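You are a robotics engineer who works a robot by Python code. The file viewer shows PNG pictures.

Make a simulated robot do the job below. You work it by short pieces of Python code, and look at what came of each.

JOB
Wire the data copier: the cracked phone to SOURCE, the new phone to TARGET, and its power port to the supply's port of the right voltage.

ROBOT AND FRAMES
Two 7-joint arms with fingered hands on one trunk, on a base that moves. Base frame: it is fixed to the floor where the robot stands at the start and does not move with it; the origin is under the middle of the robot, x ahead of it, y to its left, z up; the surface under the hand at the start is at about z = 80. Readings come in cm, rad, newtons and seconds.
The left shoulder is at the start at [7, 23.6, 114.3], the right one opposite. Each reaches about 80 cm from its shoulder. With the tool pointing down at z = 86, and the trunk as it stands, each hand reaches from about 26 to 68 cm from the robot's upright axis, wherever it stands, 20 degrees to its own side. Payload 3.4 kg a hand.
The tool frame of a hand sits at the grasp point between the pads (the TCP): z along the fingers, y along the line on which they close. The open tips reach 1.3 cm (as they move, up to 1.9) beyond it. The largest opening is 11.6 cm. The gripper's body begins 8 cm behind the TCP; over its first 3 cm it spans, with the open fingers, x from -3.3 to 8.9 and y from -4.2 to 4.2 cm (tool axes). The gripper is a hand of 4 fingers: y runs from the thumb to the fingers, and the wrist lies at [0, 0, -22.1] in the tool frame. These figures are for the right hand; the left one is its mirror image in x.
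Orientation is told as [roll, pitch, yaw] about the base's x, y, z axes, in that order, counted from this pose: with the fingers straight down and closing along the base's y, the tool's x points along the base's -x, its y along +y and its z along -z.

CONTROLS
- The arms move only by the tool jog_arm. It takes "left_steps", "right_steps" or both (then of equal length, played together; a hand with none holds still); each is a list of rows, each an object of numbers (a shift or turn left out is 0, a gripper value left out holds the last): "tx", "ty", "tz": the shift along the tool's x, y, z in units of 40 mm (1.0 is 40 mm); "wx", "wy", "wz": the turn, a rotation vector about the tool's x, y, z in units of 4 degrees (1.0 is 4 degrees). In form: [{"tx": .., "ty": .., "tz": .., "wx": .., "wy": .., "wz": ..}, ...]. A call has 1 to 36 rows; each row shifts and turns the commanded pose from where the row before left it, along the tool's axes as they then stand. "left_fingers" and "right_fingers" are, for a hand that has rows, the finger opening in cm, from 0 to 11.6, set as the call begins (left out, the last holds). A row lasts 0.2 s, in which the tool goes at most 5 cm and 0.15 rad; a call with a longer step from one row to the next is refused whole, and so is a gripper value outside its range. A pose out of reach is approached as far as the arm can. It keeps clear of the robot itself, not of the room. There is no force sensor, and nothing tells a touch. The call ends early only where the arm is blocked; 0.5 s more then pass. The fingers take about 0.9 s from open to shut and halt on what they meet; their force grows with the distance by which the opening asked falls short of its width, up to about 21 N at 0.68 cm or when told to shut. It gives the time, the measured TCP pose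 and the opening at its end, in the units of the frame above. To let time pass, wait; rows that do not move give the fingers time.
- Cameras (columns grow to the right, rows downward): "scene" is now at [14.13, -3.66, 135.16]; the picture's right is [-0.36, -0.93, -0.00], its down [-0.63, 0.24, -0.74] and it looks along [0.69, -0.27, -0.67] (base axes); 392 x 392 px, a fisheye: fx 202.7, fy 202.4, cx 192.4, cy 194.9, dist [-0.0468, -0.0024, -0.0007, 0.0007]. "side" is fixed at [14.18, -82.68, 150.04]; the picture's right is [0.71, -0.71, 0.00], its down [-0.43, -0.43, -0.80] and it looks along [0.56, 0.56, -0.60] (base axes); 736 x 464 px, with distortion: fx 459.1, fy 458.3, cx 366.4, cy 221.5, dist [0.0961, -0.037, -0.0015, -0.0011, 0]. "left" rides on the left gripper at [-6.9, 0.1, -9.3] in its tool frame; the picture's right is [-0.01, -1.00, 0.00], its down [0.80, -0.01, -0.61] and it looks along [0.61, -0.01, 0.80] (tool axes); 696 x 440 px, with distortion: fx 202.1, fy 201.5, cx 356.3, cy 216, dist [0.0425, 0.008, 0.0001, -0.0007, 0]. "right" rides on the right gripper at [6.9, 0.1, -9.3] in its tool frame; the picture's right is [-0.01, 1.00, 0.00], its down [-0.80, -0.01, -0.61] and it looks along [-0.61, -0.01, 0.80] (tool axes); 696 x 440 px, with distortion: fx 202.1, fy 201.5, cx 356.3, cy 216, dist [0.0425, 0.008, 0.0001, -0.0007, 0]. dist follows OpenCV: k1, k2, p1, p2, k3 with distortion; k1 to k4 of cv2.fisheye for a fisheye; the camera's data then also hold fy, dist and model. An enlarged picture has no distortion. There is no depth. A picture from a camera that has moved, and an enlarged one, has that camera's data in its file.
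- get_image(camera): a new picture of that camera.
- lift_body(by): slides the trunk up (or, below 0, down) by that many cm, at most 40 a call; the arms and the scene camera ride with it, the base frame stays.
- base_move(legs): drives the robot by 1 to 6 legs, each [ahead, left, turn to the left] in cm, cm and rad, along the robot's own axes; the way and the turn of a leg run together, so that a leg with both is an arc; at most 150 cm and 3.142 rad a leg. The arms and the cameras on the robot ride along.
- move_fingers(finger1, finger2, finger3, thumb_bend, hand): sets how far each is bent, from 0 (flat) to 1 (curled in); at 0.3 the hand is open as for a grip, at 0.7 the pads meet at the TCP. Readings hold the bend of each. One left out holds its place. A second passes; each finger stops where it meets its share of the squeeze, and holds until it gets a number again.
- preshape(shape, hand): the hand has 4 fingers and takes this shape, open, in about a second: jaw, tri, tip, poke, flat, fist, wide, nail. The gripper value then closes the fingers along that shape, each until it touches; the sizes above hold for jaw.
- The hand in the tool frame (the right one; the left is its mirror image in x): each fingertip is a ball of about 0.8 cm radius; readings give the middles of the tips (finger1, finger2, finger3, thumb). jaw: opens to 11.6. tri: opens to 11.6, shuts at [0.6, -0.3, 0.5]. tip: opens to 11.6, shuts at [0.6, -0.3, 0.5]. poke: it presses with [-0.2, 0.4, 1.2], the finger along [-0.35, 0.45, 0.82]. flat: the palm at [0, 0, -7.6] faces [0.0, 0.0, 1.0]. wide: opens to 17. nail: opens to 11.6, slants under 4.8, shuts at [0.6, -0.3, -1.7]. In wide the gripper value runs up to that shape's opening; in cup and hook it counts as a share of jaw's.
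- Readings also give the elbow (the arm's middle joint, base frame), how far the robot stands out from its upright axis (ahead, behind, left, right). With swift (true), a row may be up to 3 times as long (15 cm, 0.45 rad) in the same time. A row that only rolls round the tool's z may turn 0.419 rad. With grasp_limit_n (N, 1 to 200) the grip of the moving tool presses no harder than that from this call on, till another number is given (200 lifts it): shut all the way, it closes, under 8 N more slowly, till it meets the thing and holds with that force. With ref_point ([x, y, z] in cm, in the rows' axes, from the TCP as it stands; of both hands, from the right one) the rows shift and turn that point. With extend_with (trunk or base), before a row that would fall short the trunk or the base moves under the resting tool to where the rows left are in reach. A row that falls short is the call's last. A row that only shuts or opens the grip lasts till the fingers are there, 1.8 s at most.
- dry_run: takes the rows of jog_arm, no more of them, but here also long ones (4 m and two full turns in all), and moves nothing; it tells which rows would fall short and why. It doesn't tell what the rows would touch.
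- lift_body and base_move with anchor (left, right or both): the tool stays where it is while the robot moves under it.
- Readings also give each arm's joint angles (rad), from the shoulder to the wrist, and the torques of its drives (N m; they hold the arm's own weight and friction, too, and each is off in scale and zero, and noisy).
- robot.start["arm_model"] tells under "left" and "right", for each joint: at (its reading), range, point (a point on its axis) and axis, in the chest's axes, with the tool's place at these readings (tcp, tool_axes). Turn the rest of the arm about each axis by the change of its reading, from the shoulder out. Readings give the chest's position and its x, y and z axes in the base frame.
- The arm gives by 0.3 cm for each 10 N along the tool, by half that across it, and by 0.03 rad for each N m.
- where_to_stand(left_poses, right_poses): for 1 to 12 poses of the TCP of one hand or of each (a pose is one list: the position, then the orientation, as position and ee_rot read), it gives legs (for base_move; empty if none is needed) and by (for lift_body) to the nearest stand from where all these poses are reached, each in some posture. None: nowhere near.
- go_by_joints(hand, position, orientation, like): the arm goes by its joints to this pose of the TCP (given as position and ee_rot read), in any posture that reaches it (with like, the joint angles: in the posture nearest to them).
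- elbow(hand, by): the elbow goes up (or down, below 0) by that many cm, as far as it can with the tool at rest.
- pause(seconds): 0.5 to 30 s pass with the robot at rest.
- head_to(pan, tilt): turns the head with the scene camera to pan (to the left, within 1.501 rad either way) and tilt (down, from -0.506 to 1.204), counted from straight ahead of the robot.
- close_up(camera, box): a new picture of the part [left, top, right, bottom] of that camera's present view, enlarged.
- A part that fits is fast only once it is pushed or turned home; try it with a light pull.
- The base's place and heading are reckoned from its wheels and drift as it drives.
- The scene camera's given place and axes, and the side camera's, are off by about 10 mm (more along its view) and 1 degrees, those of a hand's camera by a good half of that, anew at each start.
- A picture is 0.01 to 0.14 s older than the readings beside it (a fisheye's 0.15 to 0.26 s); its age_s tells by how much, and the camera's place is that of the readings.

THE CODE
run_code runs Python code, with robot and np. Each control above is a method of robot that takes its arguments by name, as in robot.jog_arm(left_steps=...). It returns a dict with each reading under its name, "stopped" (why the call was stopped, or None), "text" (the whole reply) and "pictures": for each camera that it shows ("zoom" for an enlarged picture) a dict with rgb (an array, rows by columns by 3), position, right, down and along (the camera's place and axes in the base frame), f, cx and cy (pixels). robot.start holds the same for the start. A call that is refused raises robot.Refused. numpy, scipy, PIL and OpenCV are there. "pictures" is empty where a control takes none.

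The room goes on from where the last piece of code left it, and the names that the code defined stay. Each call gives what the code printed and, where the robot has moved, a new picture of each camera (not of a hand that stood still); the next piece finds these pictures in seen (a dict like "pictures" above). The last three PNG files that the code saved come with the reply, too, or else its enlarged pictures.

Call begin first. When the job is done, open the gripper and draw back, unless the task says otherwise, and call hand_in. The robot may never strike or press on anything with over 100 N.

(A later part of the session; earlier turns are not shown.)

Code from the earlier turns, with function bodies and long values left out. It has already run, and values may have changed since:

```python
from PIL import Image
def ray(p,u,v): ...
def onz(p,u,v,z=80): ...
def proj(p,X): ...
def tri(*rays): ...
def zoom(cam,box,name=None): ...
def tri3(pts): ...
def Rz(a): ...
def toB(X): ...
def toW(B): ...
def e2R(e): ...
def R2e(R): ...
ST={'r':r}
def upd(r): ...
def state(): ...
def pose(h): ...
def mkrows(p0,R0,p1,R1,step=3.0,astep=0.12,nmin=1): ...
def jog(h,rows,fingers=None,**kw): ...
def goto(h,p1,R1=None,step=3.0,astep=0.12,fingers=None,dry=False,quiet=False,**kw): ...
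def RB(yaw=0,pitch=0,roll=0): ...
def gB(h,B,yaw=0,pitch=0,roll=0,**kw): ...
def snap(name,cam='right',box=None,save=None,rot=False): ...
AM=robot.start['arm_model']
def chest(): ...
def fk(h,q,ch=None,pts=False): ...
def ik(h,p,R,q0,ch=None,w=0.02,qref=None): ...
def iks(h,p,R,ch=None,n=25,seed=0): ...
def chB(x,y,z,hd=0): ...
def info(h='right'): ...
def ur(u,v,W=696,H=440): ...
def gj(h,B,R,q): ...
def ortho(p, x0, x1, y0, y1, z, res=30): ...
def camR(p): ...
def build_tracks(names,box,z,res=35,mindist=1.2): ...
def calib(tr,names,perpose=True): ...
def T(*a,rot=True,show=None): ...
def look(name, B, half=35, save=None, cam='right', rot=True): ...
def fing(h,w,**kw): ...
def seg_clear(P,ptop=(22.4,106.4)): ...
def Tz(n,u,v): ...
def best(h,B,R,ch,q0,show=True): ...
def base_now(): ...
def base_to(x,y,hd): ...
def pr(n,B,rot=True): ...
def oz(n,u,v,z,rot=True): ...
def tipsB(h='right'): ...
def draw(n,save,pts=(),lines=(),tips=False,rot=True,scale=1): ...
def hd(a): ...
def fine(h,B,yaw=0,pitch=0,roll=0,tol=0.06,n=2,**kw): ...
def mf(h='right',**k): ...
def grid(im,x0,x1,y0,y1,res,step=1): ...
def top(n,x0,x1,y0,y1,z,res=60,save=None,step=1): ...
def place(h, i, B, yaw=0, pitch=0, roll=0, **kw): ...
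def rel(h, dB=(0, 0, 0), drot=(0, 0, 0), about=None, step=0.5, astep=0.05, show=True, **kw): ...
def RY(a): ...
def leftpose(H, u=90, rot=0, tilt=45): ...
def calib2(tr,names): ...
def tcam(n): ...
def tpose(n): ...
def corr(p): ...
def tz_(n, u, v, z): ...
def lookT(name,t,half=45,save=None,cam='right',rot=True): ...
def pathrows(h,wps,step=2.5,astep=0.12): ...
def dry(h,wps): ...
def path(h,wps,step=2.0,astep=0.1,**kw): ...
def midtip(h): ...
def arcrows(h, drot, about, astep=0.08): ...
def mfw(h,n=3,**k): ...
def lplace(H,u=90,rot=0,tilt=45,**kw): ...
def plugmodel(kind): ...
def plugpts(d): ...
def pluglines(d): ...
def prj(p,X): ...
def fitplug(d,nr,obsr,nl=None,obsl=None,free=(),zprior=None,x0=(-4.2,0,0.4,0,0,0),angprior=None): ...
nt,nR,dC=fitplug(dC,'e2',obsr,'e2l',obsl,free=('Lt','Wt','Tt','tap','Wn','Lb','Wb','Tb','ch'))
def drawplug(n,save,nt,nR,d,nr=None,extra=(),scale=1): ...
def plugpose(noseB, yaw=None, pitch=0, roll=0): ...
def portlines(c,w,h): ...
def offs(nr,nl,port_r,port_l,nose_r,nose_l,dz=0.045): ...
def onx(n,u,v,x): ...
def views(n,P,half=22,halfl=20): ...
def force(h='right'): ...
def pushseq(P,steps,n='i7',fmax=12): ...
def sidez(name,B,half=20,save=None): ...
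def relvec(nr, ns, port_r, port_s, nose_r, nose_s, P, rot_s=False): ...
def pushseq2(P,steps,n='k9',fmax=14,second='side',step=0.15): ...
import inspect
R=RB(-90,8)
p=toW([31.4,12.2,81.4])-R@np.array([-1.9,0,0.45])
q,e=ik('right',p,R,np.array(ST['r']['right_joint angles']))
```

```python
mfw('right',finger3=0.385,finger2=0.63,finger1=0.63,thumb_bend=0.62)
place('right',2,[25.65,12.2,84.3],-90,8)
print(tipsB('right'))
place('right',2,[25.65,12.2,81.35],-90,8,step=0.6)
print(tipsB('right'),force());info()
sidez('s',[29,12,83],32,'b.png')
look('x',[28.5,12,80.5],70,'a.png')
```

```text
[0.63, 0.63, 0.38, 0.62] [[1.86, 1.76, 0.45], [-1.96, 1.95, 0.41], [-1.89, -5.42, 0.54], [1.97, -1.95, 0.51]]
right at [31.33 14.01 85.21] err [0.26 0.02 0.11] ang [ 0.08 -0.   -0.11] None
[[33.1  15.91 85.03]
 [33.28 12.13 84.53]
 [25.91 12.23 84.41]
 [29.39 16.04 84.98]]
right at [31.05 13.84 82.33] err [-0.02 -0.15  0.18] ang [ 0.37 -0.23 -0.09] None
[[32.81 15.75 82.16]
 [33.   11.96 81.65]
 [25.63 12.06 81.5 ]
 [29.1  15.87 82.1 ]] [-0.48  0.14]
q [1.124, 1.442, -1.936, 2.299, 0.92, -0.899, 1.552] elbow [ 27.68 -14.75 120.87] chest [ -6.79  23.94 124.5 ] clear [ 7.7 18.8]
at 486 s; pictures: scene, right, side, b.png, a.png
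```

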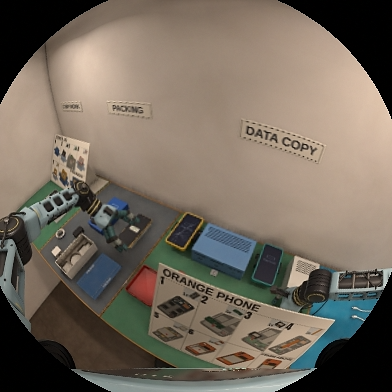

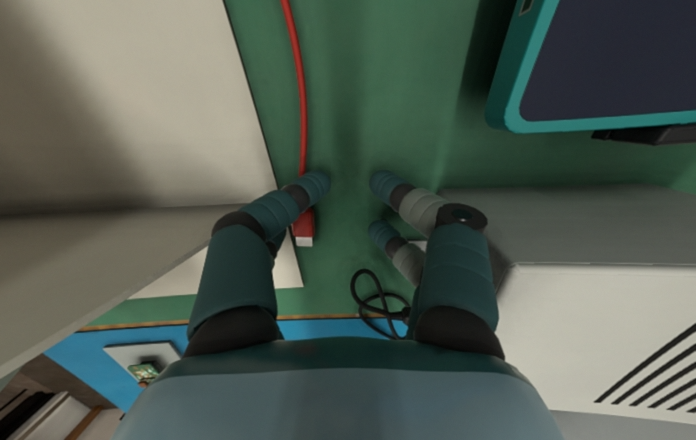

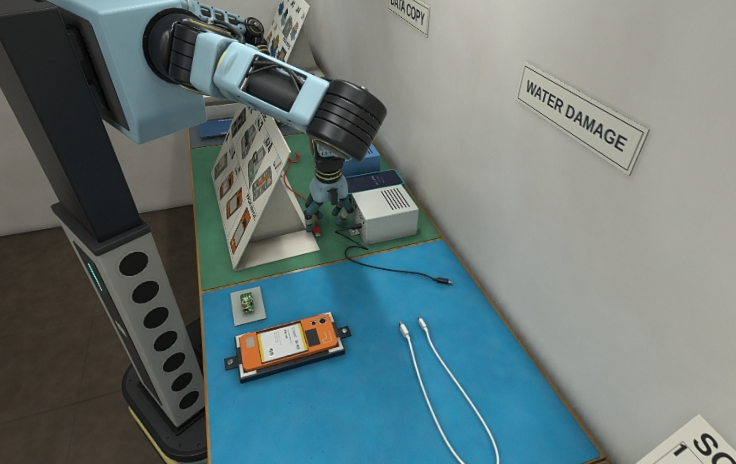

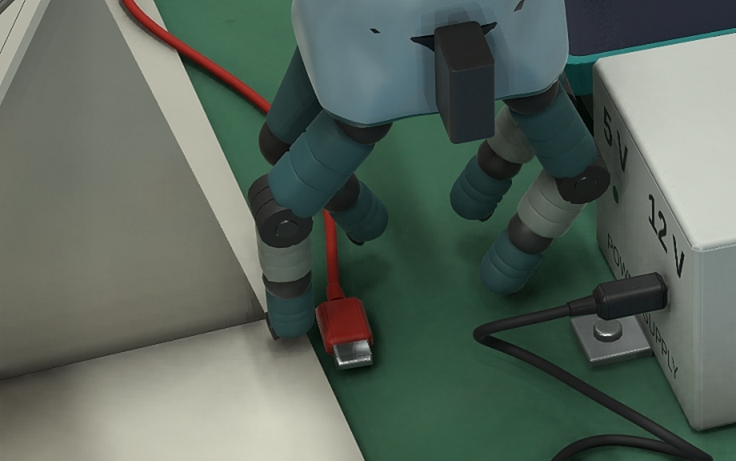

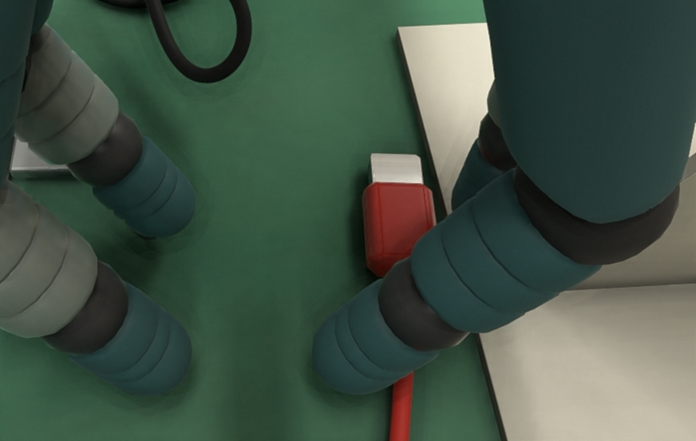

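```python
ims=[]
for b in (0.41,0.435,0.46):
    mf('right',finger3=b)
    print(tipsB('right')[2])
    ims.append(sidez('s',[28,12,81],12)['rgb'][::2,::2])
rel('right',[0,0.2,-0.25])
print(tipsB('right')[2])
ims.append(sidez('s',[28,12,81],12)['rgb'][::2,::2])
Image.fromarray(np.vstack([np.hstack(ims[:2]),np.hstack(ims[2:])])).save('b.png')
look('x',[28.5,12,80.5],70,'a.png')
```

```text
[0.63, 0.63, 0.41, 0.62] [[1.86, 1.76, 0.45], [-1.96, 1.95, 0.41], [-1.81, -4.96, 0.51], [1.97, -1.95, 0.51]]
[26.09 12.16 81.56]
[0.63, 0.63, 0.42, 0.62] [[1.86, 1.76, 0.45], [-1.96, 1.95, 0.41], [-1.92, -4.81, 0.44], [1.97, -1.95, 0.51]]
[26.23 12.03 81.61]
[0.63, 0.63, 0.45, 0.62] [[1.86, 1.76, 0.45], [-1.96, 1.95, 0.41], [-1.88, -4.38, 0.5], [1.97, -1.95, 0.51]]
[26.66 12.08 81.56]
right [31.02 14.11 82.01] rpy [  0.17   8.37 -90.  ] w 2.31
[26.69 12.36 81.16]
at 490 s; pictures: scene, side, b.png, a.png
```

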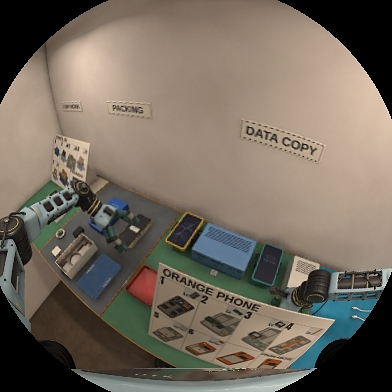

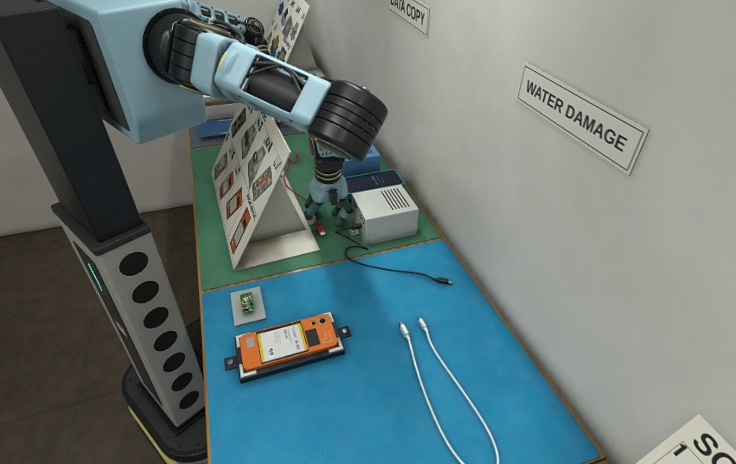

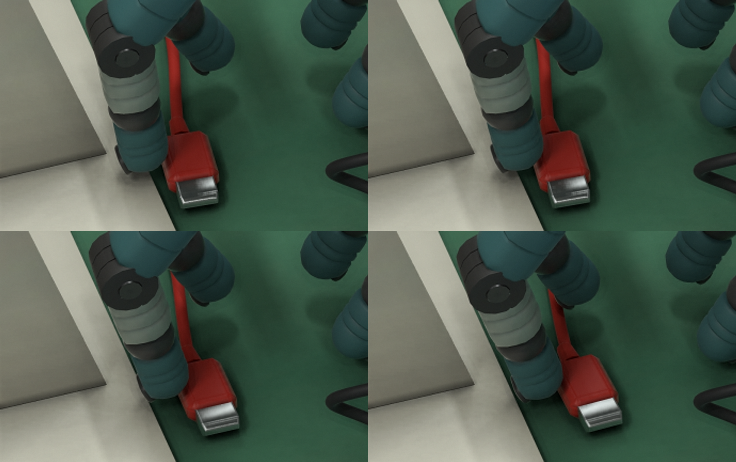

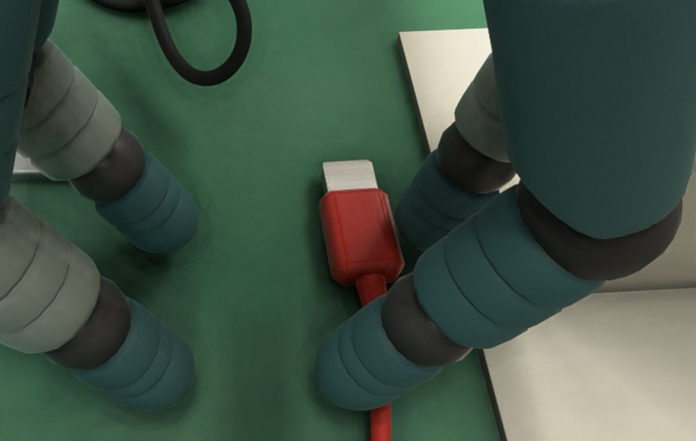

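```python
rel('right',[0,0.5,-0.1])
ims=[]
for b in (0.48,0.51,0.55,0.585):
    mf('right',finger3=b)
    print(tipsB('right')[2])
    ims.append(sidez('s',[29.5,12,81],14)['rgb'][::2,::2])
Image.fromarray(np.vstack([np.hstack(ims[:2]),np.hstack(ims[2:])])).save('b.png')
look('x',[30,12,80.5],70,'a.png')
```

```text
right [31.01 14.51 81.95] rpy [  0.06   8.19 -90.06] w 2.31
[0.63, 0.63, 0.48, 0.62] [[1.86, 1.76, 0.45], [-1.96, 1.95, 0.41], [-1.89, -3.96, 0.5], [1.97, -1.95, 0.51]]
[27.06 12.73 81.18]
[0.63, 0.63, 0.5, 0.62] [[1.86, 1.76, 0.45], [-1.96, 1.95, 0.41], [-1.86, -3.61, 0.47], [1.97, -1.95, 0.51]]
[27.41 12.75 81.21]
[0.63, 0.63, 0.55, 0.62] [[1.86, 1.76, 0.45], [-1.96, 1.95, 0.41], [-1.9, -2.94, 0.45], [1.97, -1.95, 0.51]]
[28.07 12.71 81.23]
[0.63, 0.63, 0.58, 0.62] [[1.86, 1.76, 0.45], [-1.96, 1.95, 0.41], [-1.88, -2.61, 0.51], [1.97, -1.95, 0.51]]
[28.4  12.73 81.17]
at 494 s; pictures: scene, right, side, b.png, a.png
```

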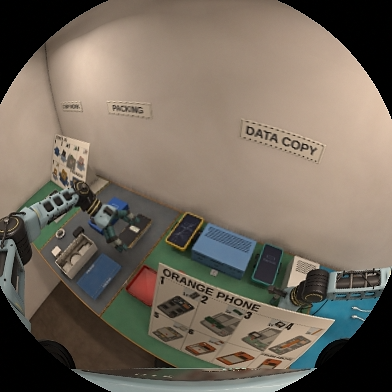

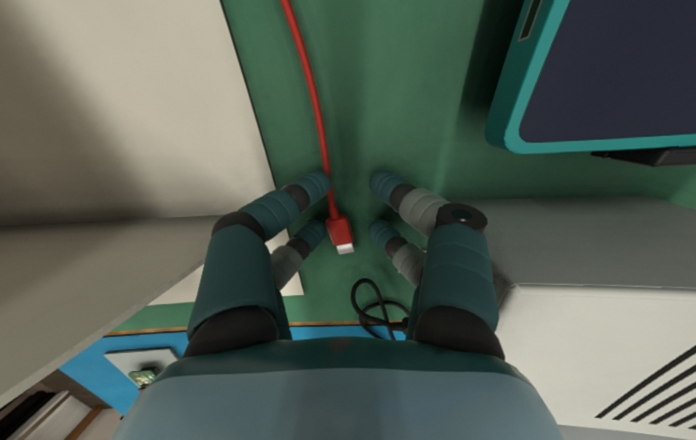

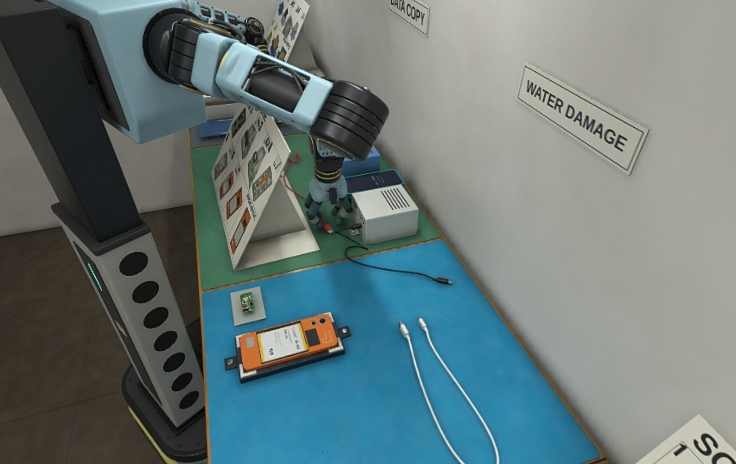

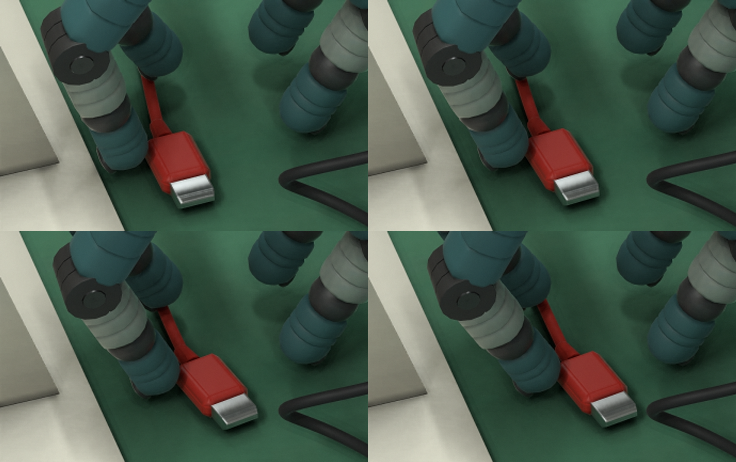

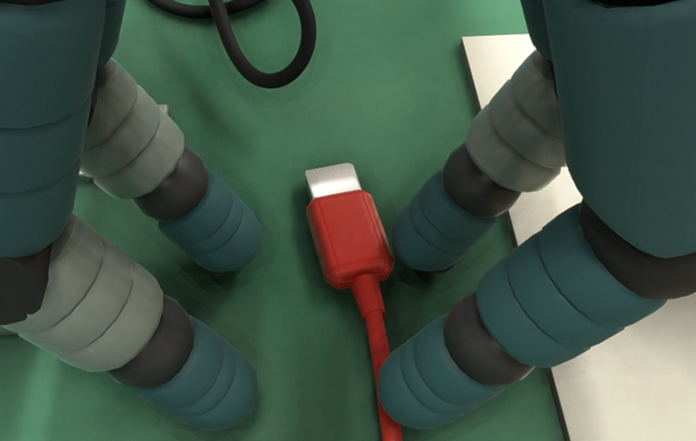

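```python
mf('right',finger3=0.62)
mfw('right',finger3=0.56,finger2=0.6,finger1=0.6,thumb_bend=0.57)
look('x',[30.5,12,80.5],45,'a.png')
top('x',27,34,8.5,17,80.75,res=90,save='b.png')
print(tipsB('right'))
```

```text
[0.63, 0.63, 0.62, 0.62] [[1.86, 1.76, 0.45], [-1.96, 1.95, 0.41], [-1.89, -1.97, 0.55], [1.97, -1.95, 0.51]]
[0.6, 0.6, 0.56, 0.56] [[1.92, 2.11, 0.5], [-1.89, 2.2, 0.31], [-1.9, -2.85, 0.54], [1.87, -2.94, 0.47]]
[[33.14 16.48 81.74]
 [33.22 12.68 81.37]
 [28.17 12.72 81.14]
 [28.09 16.44 81.75]]
at 497 s; pictures: scene, right, side, a.png, b.png
```

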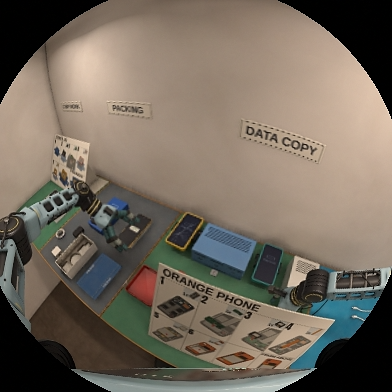

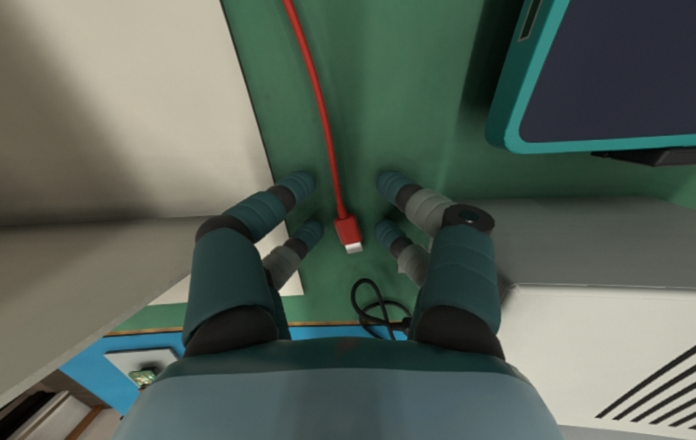

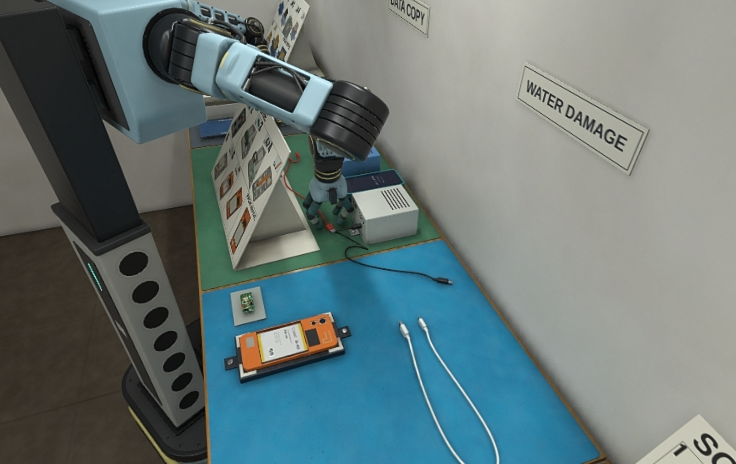

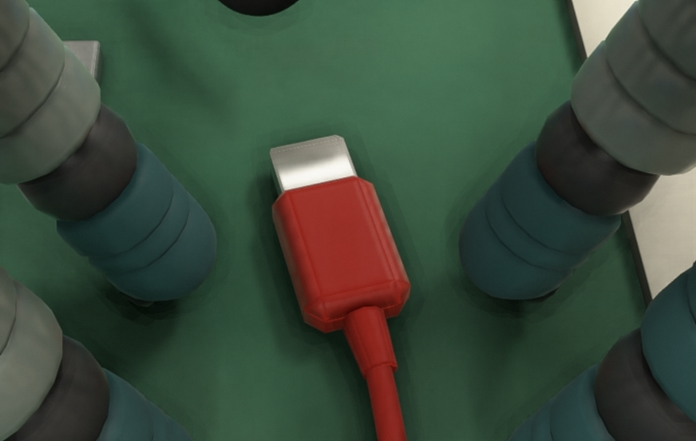

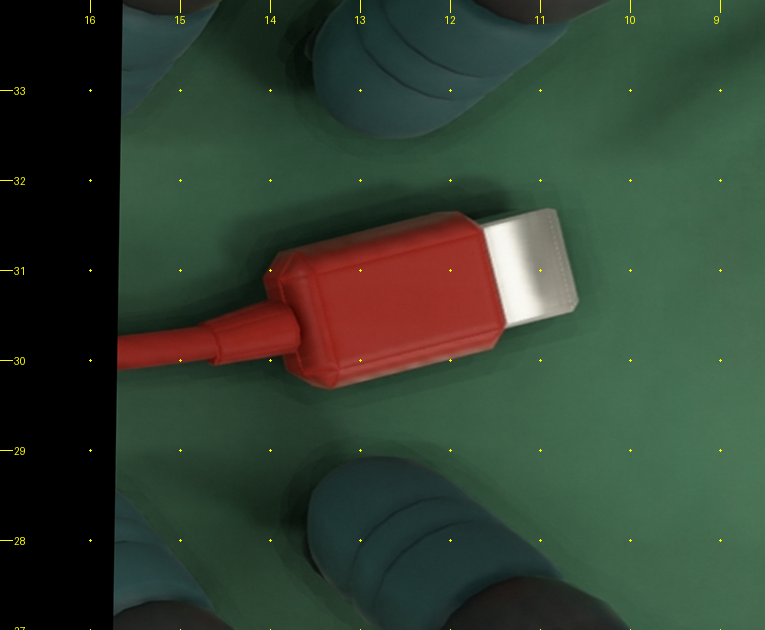

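```python
rel('right',[0,0,0.8],show=False)
fing('right',2.9)
G=np.array([30.53,13.17,81.6])
place('right',[-1.9,0,0.45],G,-77,2.5)
print(tipsB('right'));info()
place('right',[-1.9,0,0.45],G+[0,0,-0.65],-77,2.5,n=0,step=0.3)
print(tipsB('right'),force())
look('x',[30.5,12.6,80.5],45,'a.png')
top('x',27,34,8.5,17,80.85,res=90,save='b.png')
sidez('s',[30.5,12.5,81],12,'c.png')
```

```text
tip w 2.79 bend [0.61, 0.61, 0.6, 0.6] tips [[1.87, 2.11, 0.57], [-1.89, 2.15, 0.52], [-1.95, -2.17, 0.52], [1.91, -2.21, 0.57]]
right at [30.15 14.96 82.15] err [ 0.05 -0.04  0.02] ang [ 0.09 -0.04 -0.17] None
[[31.83 17.33 81.71]
 [32.81 13.68 81.68]
 [28.47 12.6  81.54]
 [27.57 16.36 81.66]]
q [1.131, 1.325, -1.922, 2.293, 0.925, -1.052, 1.422] elbow [ 30.08 -12.42 119.67] chest [ -6.77  23.96 124.5 ] clear [ 7.7 17.7]
right at [30.02 14.95 81.6 ] err [-0.09 -0.05  0.12] ang [0.02 0.   0.35] None
[[31.67 17.33 81.15]
 [32.68 13.69 81.13]
 [28.35 12.57 80.99]
 [27.42 16.32 81.11]] [-0.21  0.2 ]
at 501 s; pictures: scene, right, side, a.png, b.png, c.png
```

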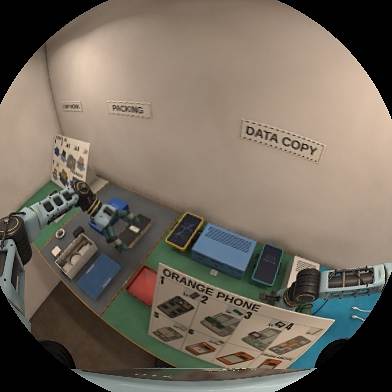

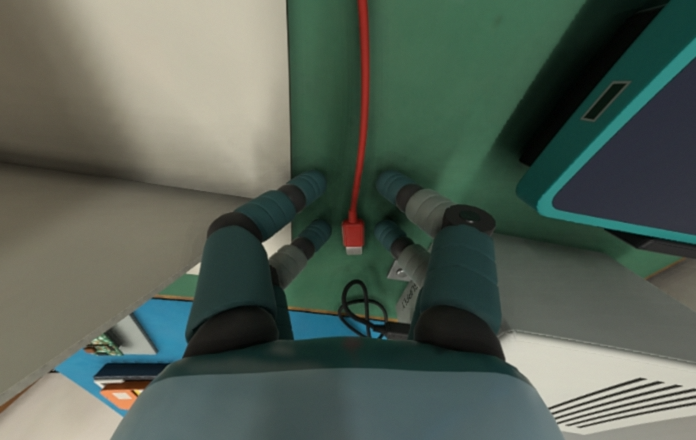

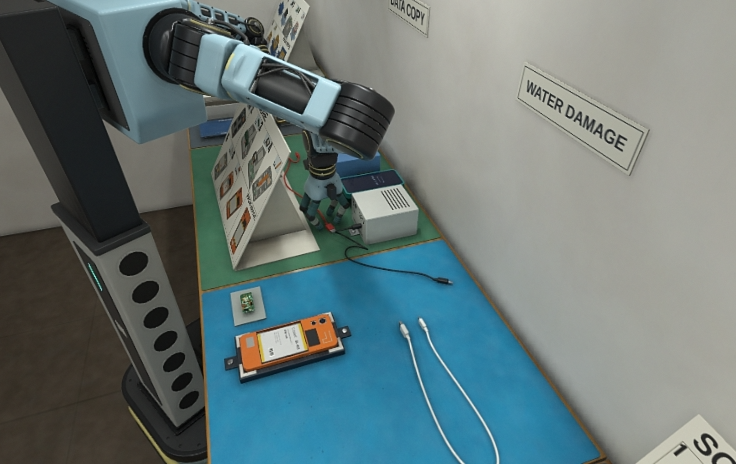

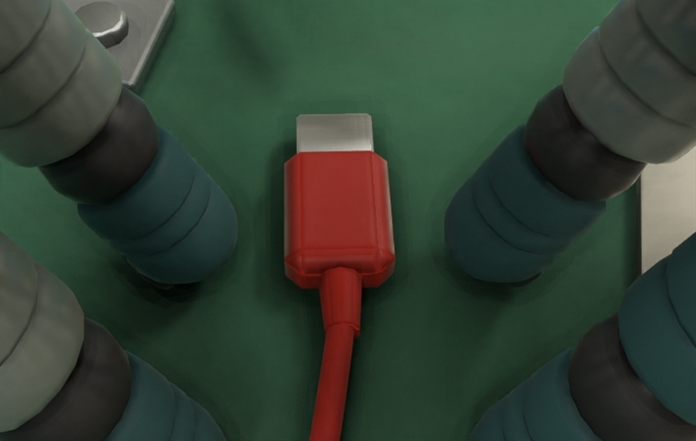

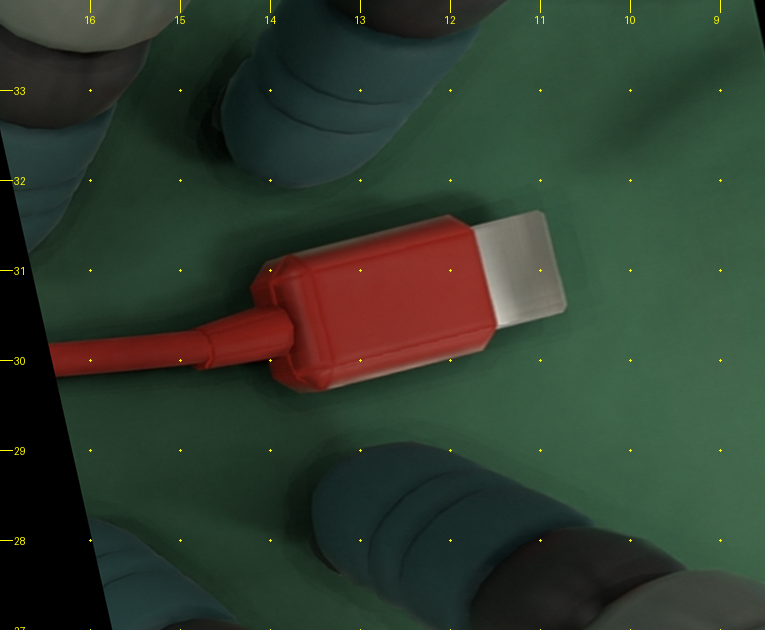

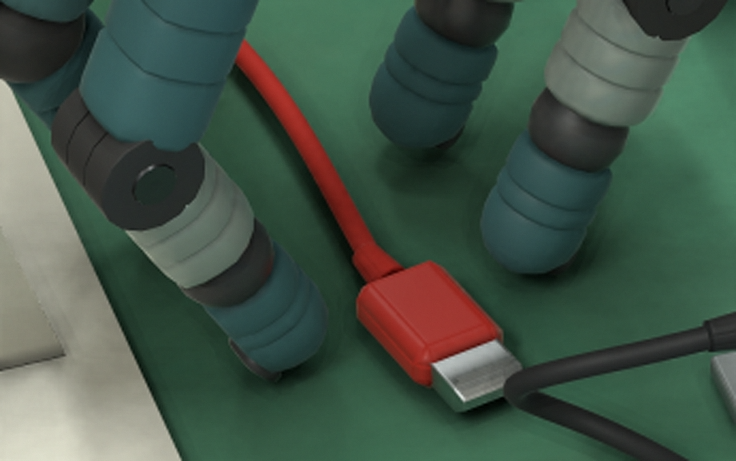

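```python
rel('right',[0.0,0.15,-0.3],step=0.15)
print(tipsB('right'),force(),ST['r']['right_joint torques'])
fing('right',0,grasp_limit_n=200)
print(tipsB('right'),force(),ST['r']['right_joint torques'])
look('x',[30.5,12.6,80.5],30,'a.png')
sidez('s',[30.5,12.5,81],12,'c.png')
```

```text
right [29.98 15.08 81.4 ] rpy [  0.     2.41 -76.65] w 2.86
[[31.63 17.47 80.95]
 [32.64 13.82 80.93]
 [28.31 12.71 80.8 ]
 [27.38 16.45 80.91]] [-0.31  1.79] [3.61, 0.39, 4.61, 2.13, 0.03, 0.41, -0.02]
tip w 0.02 bend [0.7, 0.68, 0.64, 0.7] tips [[1.89, 0.73, 0.59], [-1.81, 1.03, 0.53], [-1.94, -1.74, 0.47], [1.78, -0.58, 0.69]]
[[30.34 17.24 81.04]
 [31.49 13.71 80.95]
 [28.82 12.94 81.  ]
 [29.09 16.84 80.93]] [0.83 1.1 ] [3.77, 1.48, 4.14, 0.97, -0.19, 0.23, -0.07]
at 504 s; pictures: scene, right, side, a.png, c.png
```

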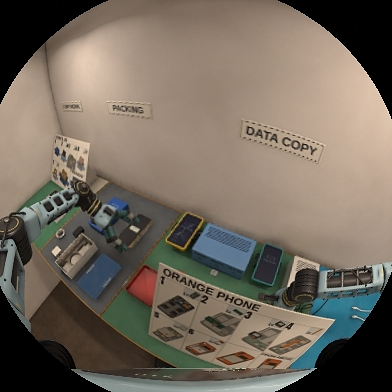

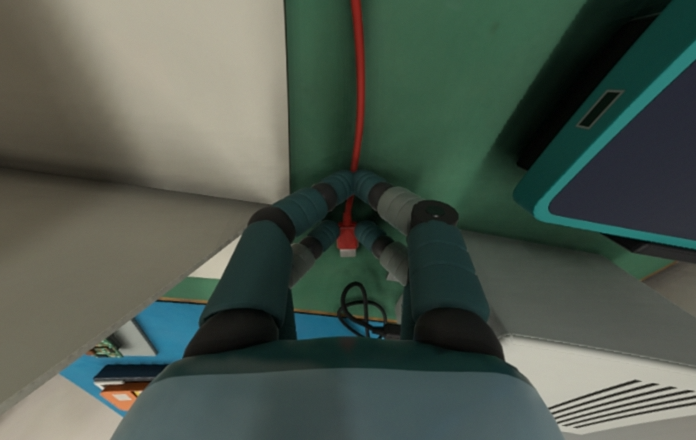

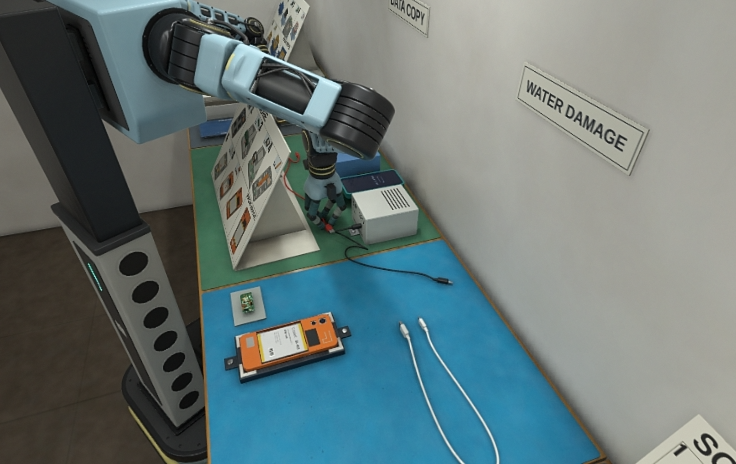

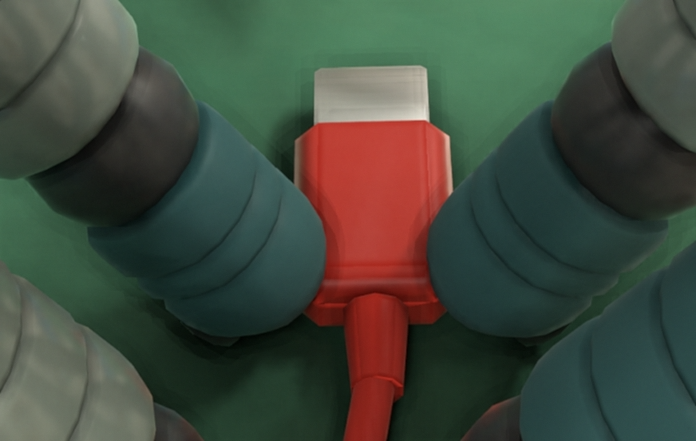

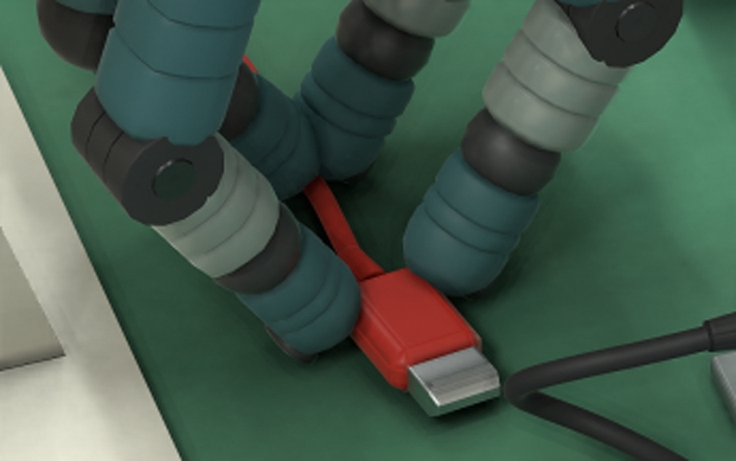

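```python
rel('right',[0,0,0.8],step=0.25)
print(ST['r']['right_fingertips'])
lookT('x',[-2.7,0,0.8],30,'a.png')
rel('right',[0,0,1.5],step=0.5)
upd(robot.pause(seconds=1.5))
print(ST['r']['right_fingertips'])
lookT('x2',[-2.7,0,0.8],30,'b.png')
sidez('s',[30.5,12.5,83],12,'c.png')
```

```text
right [30.12 15.13 82.01] rpy [  0.17   2.41 -76.65] w 0.02
[[1.9, 0.57, 0.55], [-1.89, 0.71, 0.39], [-1.93, -0.77, 0.2], [1.8, -0.44, 0.45]]
right [30.17 15.16 83.53] rpy [  0.11   2.46 -76.59] w 0.02
[[1.9, 0.57, 0.55], [-1.89, 0.71, 0.39], [-1.93, -0.77, 0.2], [1.74, -0.4, 0.54]]
at 508 s; pictures: scene, right, side, a.png, b.png, c.png
```

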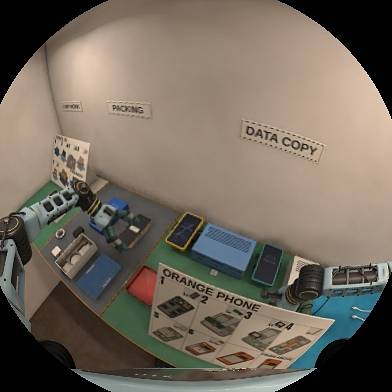

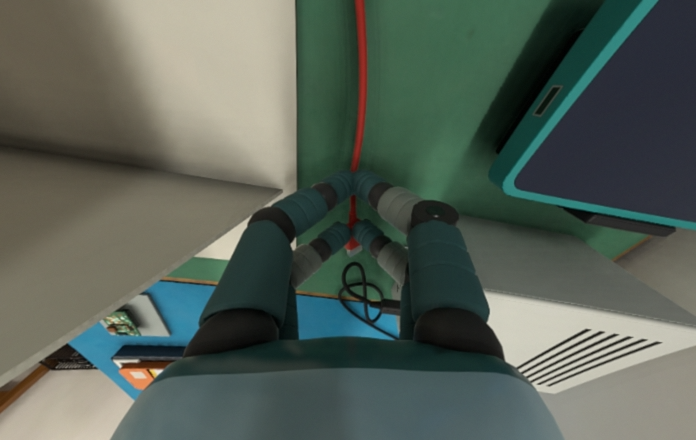

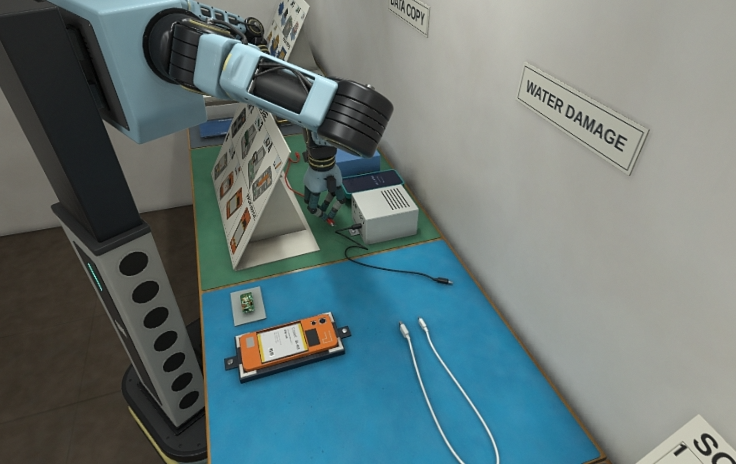

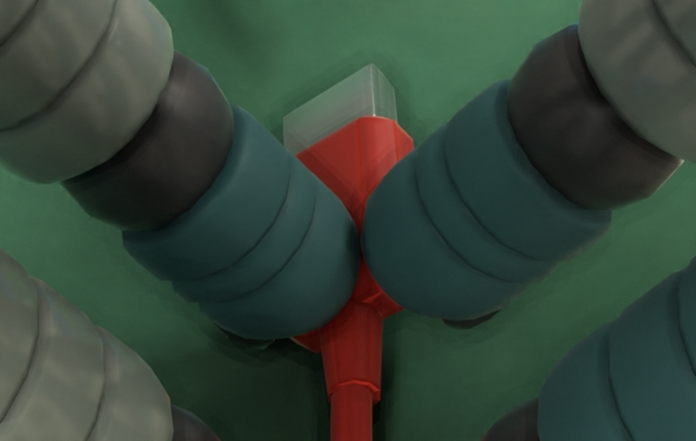

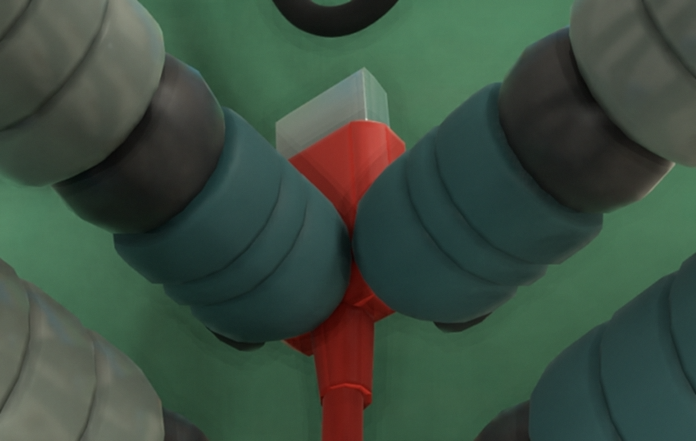

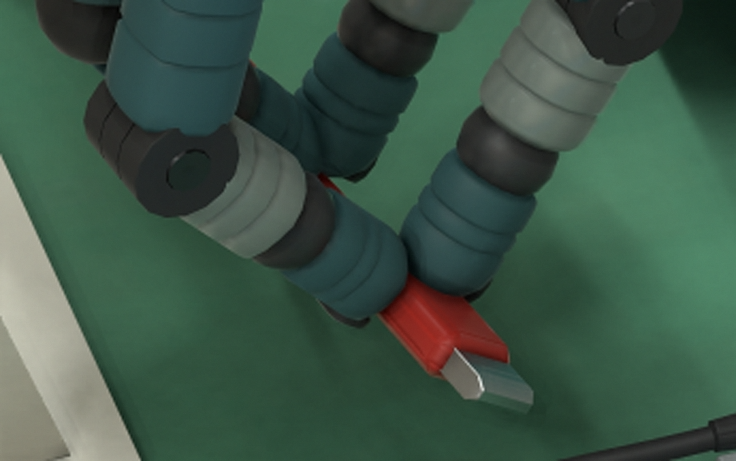

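```python
rel('right',[0.3,0.3,-1.55],step=0.4)
sidez('s',[30.5,12.5,81],12,'c.png')
fing('right',1.0)
rel('right',[-0.15,0,-0.25],step=0.2)
fing('right',3.2)
rel('right',[0,0,1.5],step=0.5)
look('x',[30.5,12.6,80.5],45,'a.png')
top('x',27,34,8.5,17,80.85,res=90,save='b.png')
```

```text
right [30.36 15.4  82.19] rpy [  0.06   2.41 -76.76] w 0.02
tip w 1.15 bend [0.66, 0.66, 0.66, 0.66] tips [[1.9, 1.31, 0.36], [-1.88, 1.36, 0.44], [-1.88, -1.32, 0.51], [1.87, -1.34, 0.39]]
right [30.29 15.44 81.89] rpy [  0.23   2.46 -76.48] w 1.14
tip w 3.37 bend [0.59, 0.59, 0.59, 0.58] tips [[1.88, 2.42, 0.41], [-1.93, 2.43, 0.44], [-1.84, -2.41, 0.38], [1.92, -2.39, 0.36]]
right [30.25 15.32 83.15] rpy [  0.34   2.58 -76.59] w 3.3
at 514 s; pictures: scene, right, side, c.png, a.png, b.png
```

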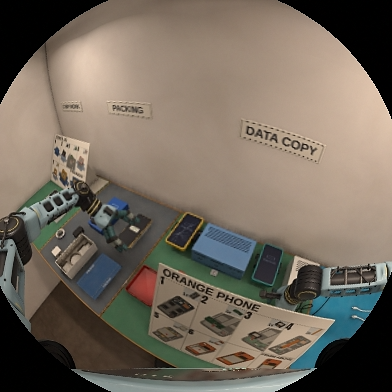

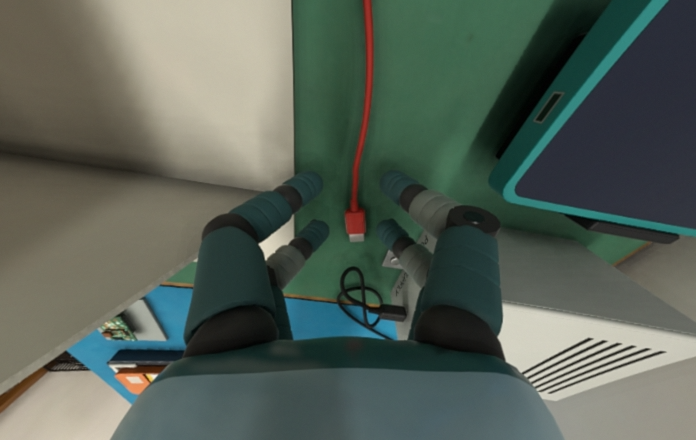

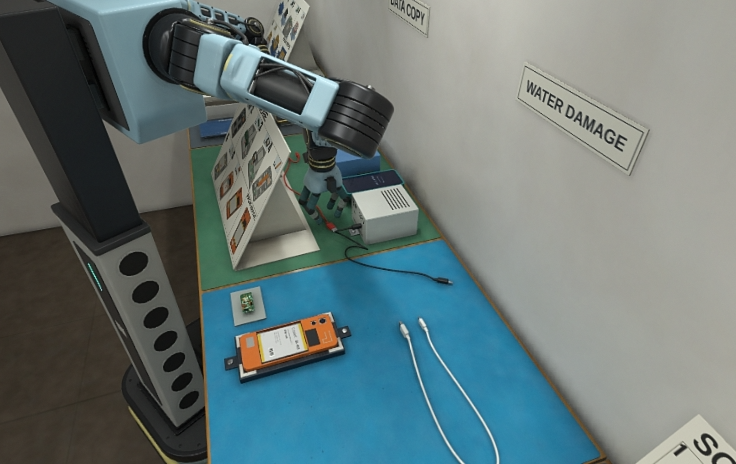

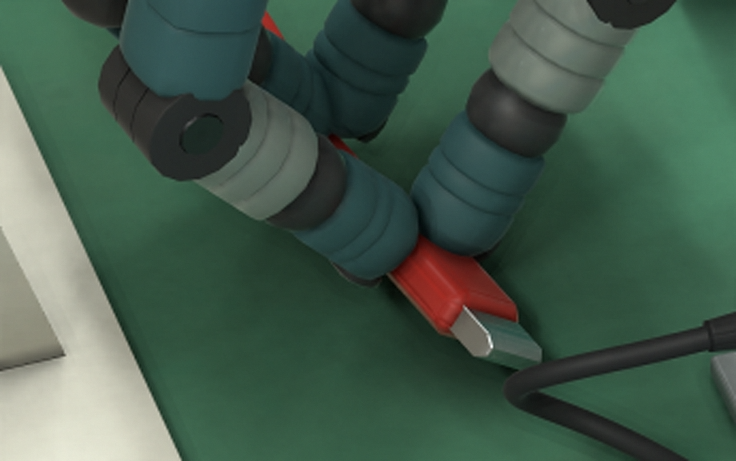

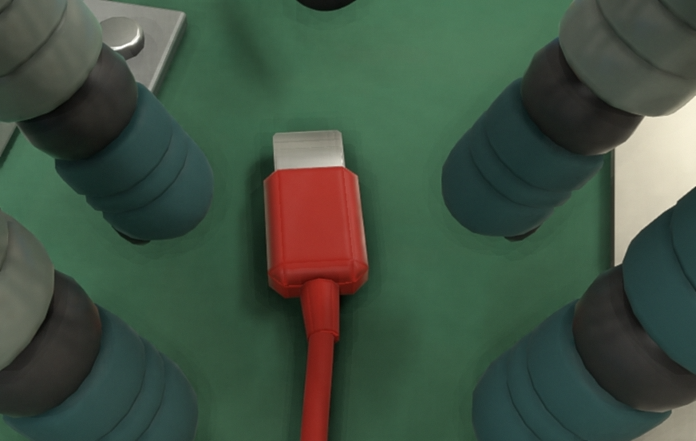

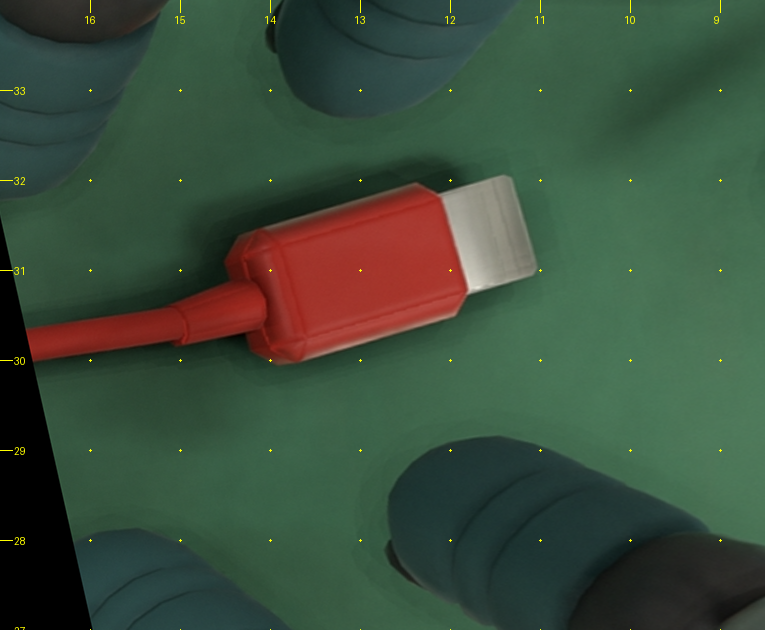

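```python
path('right',[([31,15.3,88],RB(-77,2)),([34,15.3,91],RB(-77,0))])
r=upd(robot.preshape(shape='nail',hand='right'));print(r['text'])
ims=[]
for w in (4.8,3.0,1.6,0):
    fing('right',w)
    ims.append(sidez('s',[34,15.3,93.5],36)['rgb'][::2,::2])
Image.fromarray(np.vstack([np.hstack(ims[:2]),np.hstack(ims[2:])])).save('b.png')
fing('right',2.7)
lookT('x',[-1.9,0,-1],70,'a.png')
```

```text
right [34.06 15.46 91.1 ] rpy [ -0.23  -0.06 -77.05] | []
q [1.288, 1.4, -1.716, 2.361, 1.229, -1.314, 1.283] elbow [ 29.1  -13.48 122.12] chest [ -6.68  23.9  124.58] clear [13.8 18.9]
clock: 517.0
left_position: [95.41, 35.46, 90.04]
left_ee_rot: [-0.003, 0.732, 1.406]
left_gripper_width: 10.29
left_shape: fingers
left_bend: [0.35, 0.35, 0.35, 0.35]
left_fingertips: [[-1.95, 5.83, 0.5], [1.83, 5.97, 0.49], [1.86, -5.94, 0.52], [-1.92, -5.9, 0.45]]
left_joint angles: [1.328, 0.728, -1.787, 0.916, -0.709, 1.265, -0.286]
left_joint torques: [13.42, 1.19, 4.26, -0.95, 0.5, 0.17, 0.06]
left_elbow: [69.47, 51.82, 118.64]
right_position: [74.84, -14.68, 91.08]
right_ee_rot: [-0.003, -0.001, -1.816]
right_gripper_width: 11.62
right_shape: nail
right_bend: [0.31, 0.31, 0.31, 0.29]
right_fingertips: [[1.91, 6.43, 0.57], [-1.95, 6.37, 0.42], [-1.88, -6.43, 0.42], [1.86, -6.43, 0.61]]
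right_joint angles: [1.288, 1.4, -1.716, 2.361, 1.227, -1.314, 1.285]
right_joint torques: [4.74, 0.84, 6.43, 0.75, 0.09, -0.05, -0.07]
right_elbow: [57.31, -38.22, 122.12]
trunk travel left (down, up): [-75.3, 18.7]
robot x, y, heading: [42.12, 11.26, 0.032]
stands out: [61.8, 26.3, 46.3, 56.6]
chest position: [42.39, 11.33, 124.58]
chest axes: [[0.9996, 0.0277, -0.0025], [-0.0277, 0.9996, 0.0001], [0.0025, 0.0, 1.0]]
head pan, tilt: [-0.002, 0.75]
nail w 4.75 bend [0.59, 0.59, 0.59, 0.48] tips [[1.9, 2.66, -1.26], [-1.86, 2.69, -1.32], [-1.92, -2.63, -1.24], [1.9, -2.63, -1.44]]
nail w 3.0 bend [0.64, 0.64, 0.64, 0.48] tips [[1.88, 2.19, -1.82], [-1.93, 2.24, -1.74], [-1.9, -2.3, -1.81], [1.88, -2.28, -1.67]]
nail w 1.62 bend [0.71, 0.71, 0.71, 0.48] tips [[1.9, 1.58, -1.78], [-1.93, 1.69, -1.79], [-1.9, -1.63, -1.76], [1.92, -1.66, -1.73]]
nail w 0.0 bend [0.77, 0.77, 0.77, 0.56] tips [[1.88, 0.54, -1.79], [-1.9, 0.5, -1.8], [-1.82, -0.52, -1.79], [1.91, -0.51, -1.93]]
nail w 2.72 bend [0.65, 0.65, 0.65, 0.48] tips [[1.92, 2.19, -1.78], [-1.92, 2.15, -1.68], [-1.95, -2.2, -1.74], [1.9, -2.14, -1.75]]
at 524 s; pictures: scene, right, side, b.png, a.png
```

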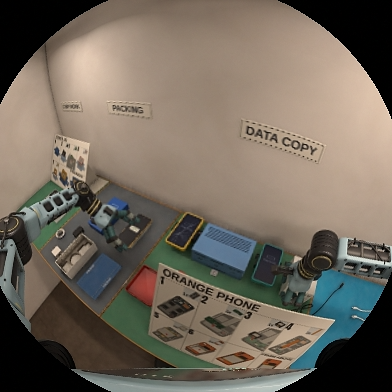

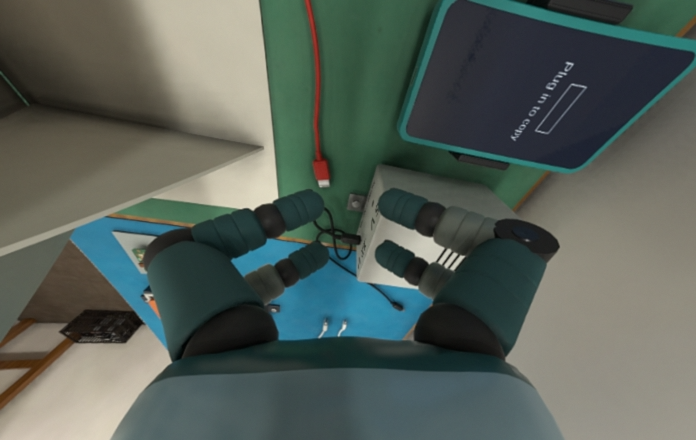

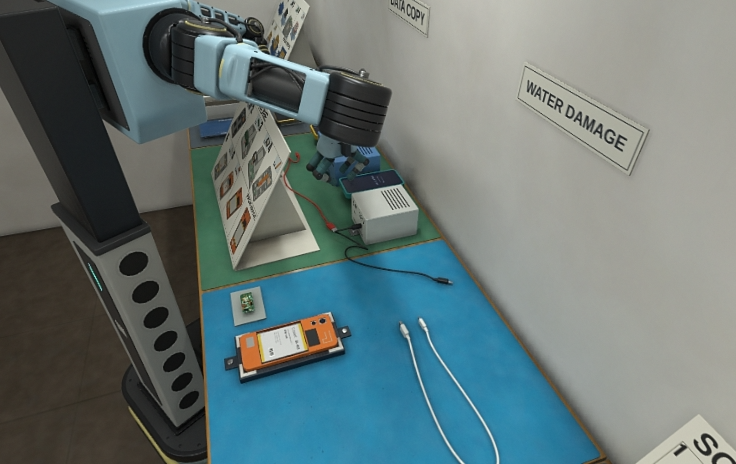

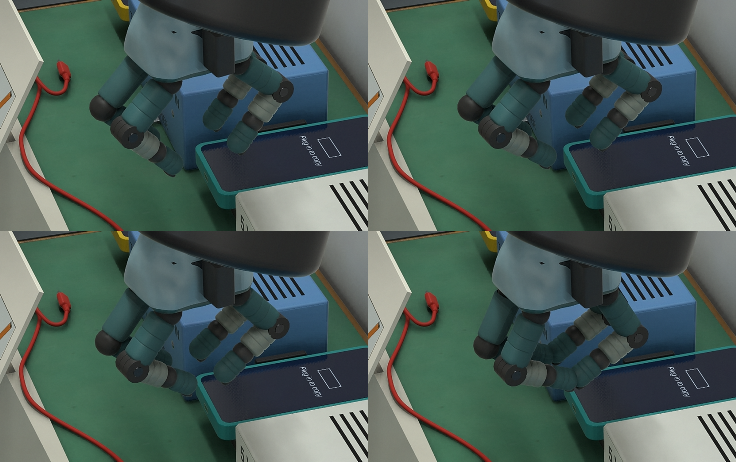

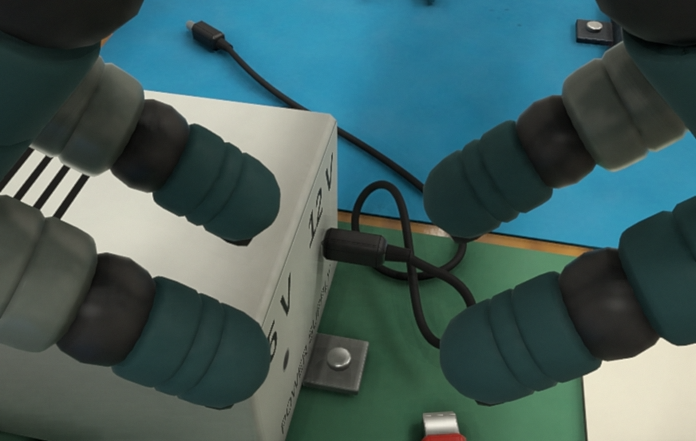

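```python
fing('right',2.4)
NP=[-1.9,0,-1.75]
G=np.array([30.78,13.6,89.5])
place('right',NP,G,-74.5,1.5,n=0)
place('right',NP,[G[0],G[1],85.2],-74.5,1.5,step=1.0)
print(tipsB('right'));info()
sidez('s',[30.5,13,86],30,'c.png')
```

```text
nail w 2.26 bend [0.69, 0.69, 0.69, 0.48] tips [[1.9, 1.8, -1.79], [-1.96, 1.79, -1.76], [-1.89, -1.74, -1.87], [1.92, -1.93, -1.75]]
right at [30.36 15.46 87.76] err [ 0.1  -0.02 -0.04] ang [-0.23 -0.06 -0.09] None
right at [30.27 15.46 83.55] err [ 0.01 -0.02  0.05] ang [ 0.24 -0.47  0.02] None
[[31.54 17.79 85.41]
 [32.73 14.14 85.16]
 [28.86 13.03 85.31]
 [27.84 16.72 85.28]]
q [1.183, 1.312, -1.923, 2.318, 0.953, -1.108, 1.395] elbow [ 30.24 -12.39 119.9 ] chest [ -7.02  23.98 124.39] clear [ 7.8 17.7]
at 528 s; pictures: scene, right, side, c.png
```

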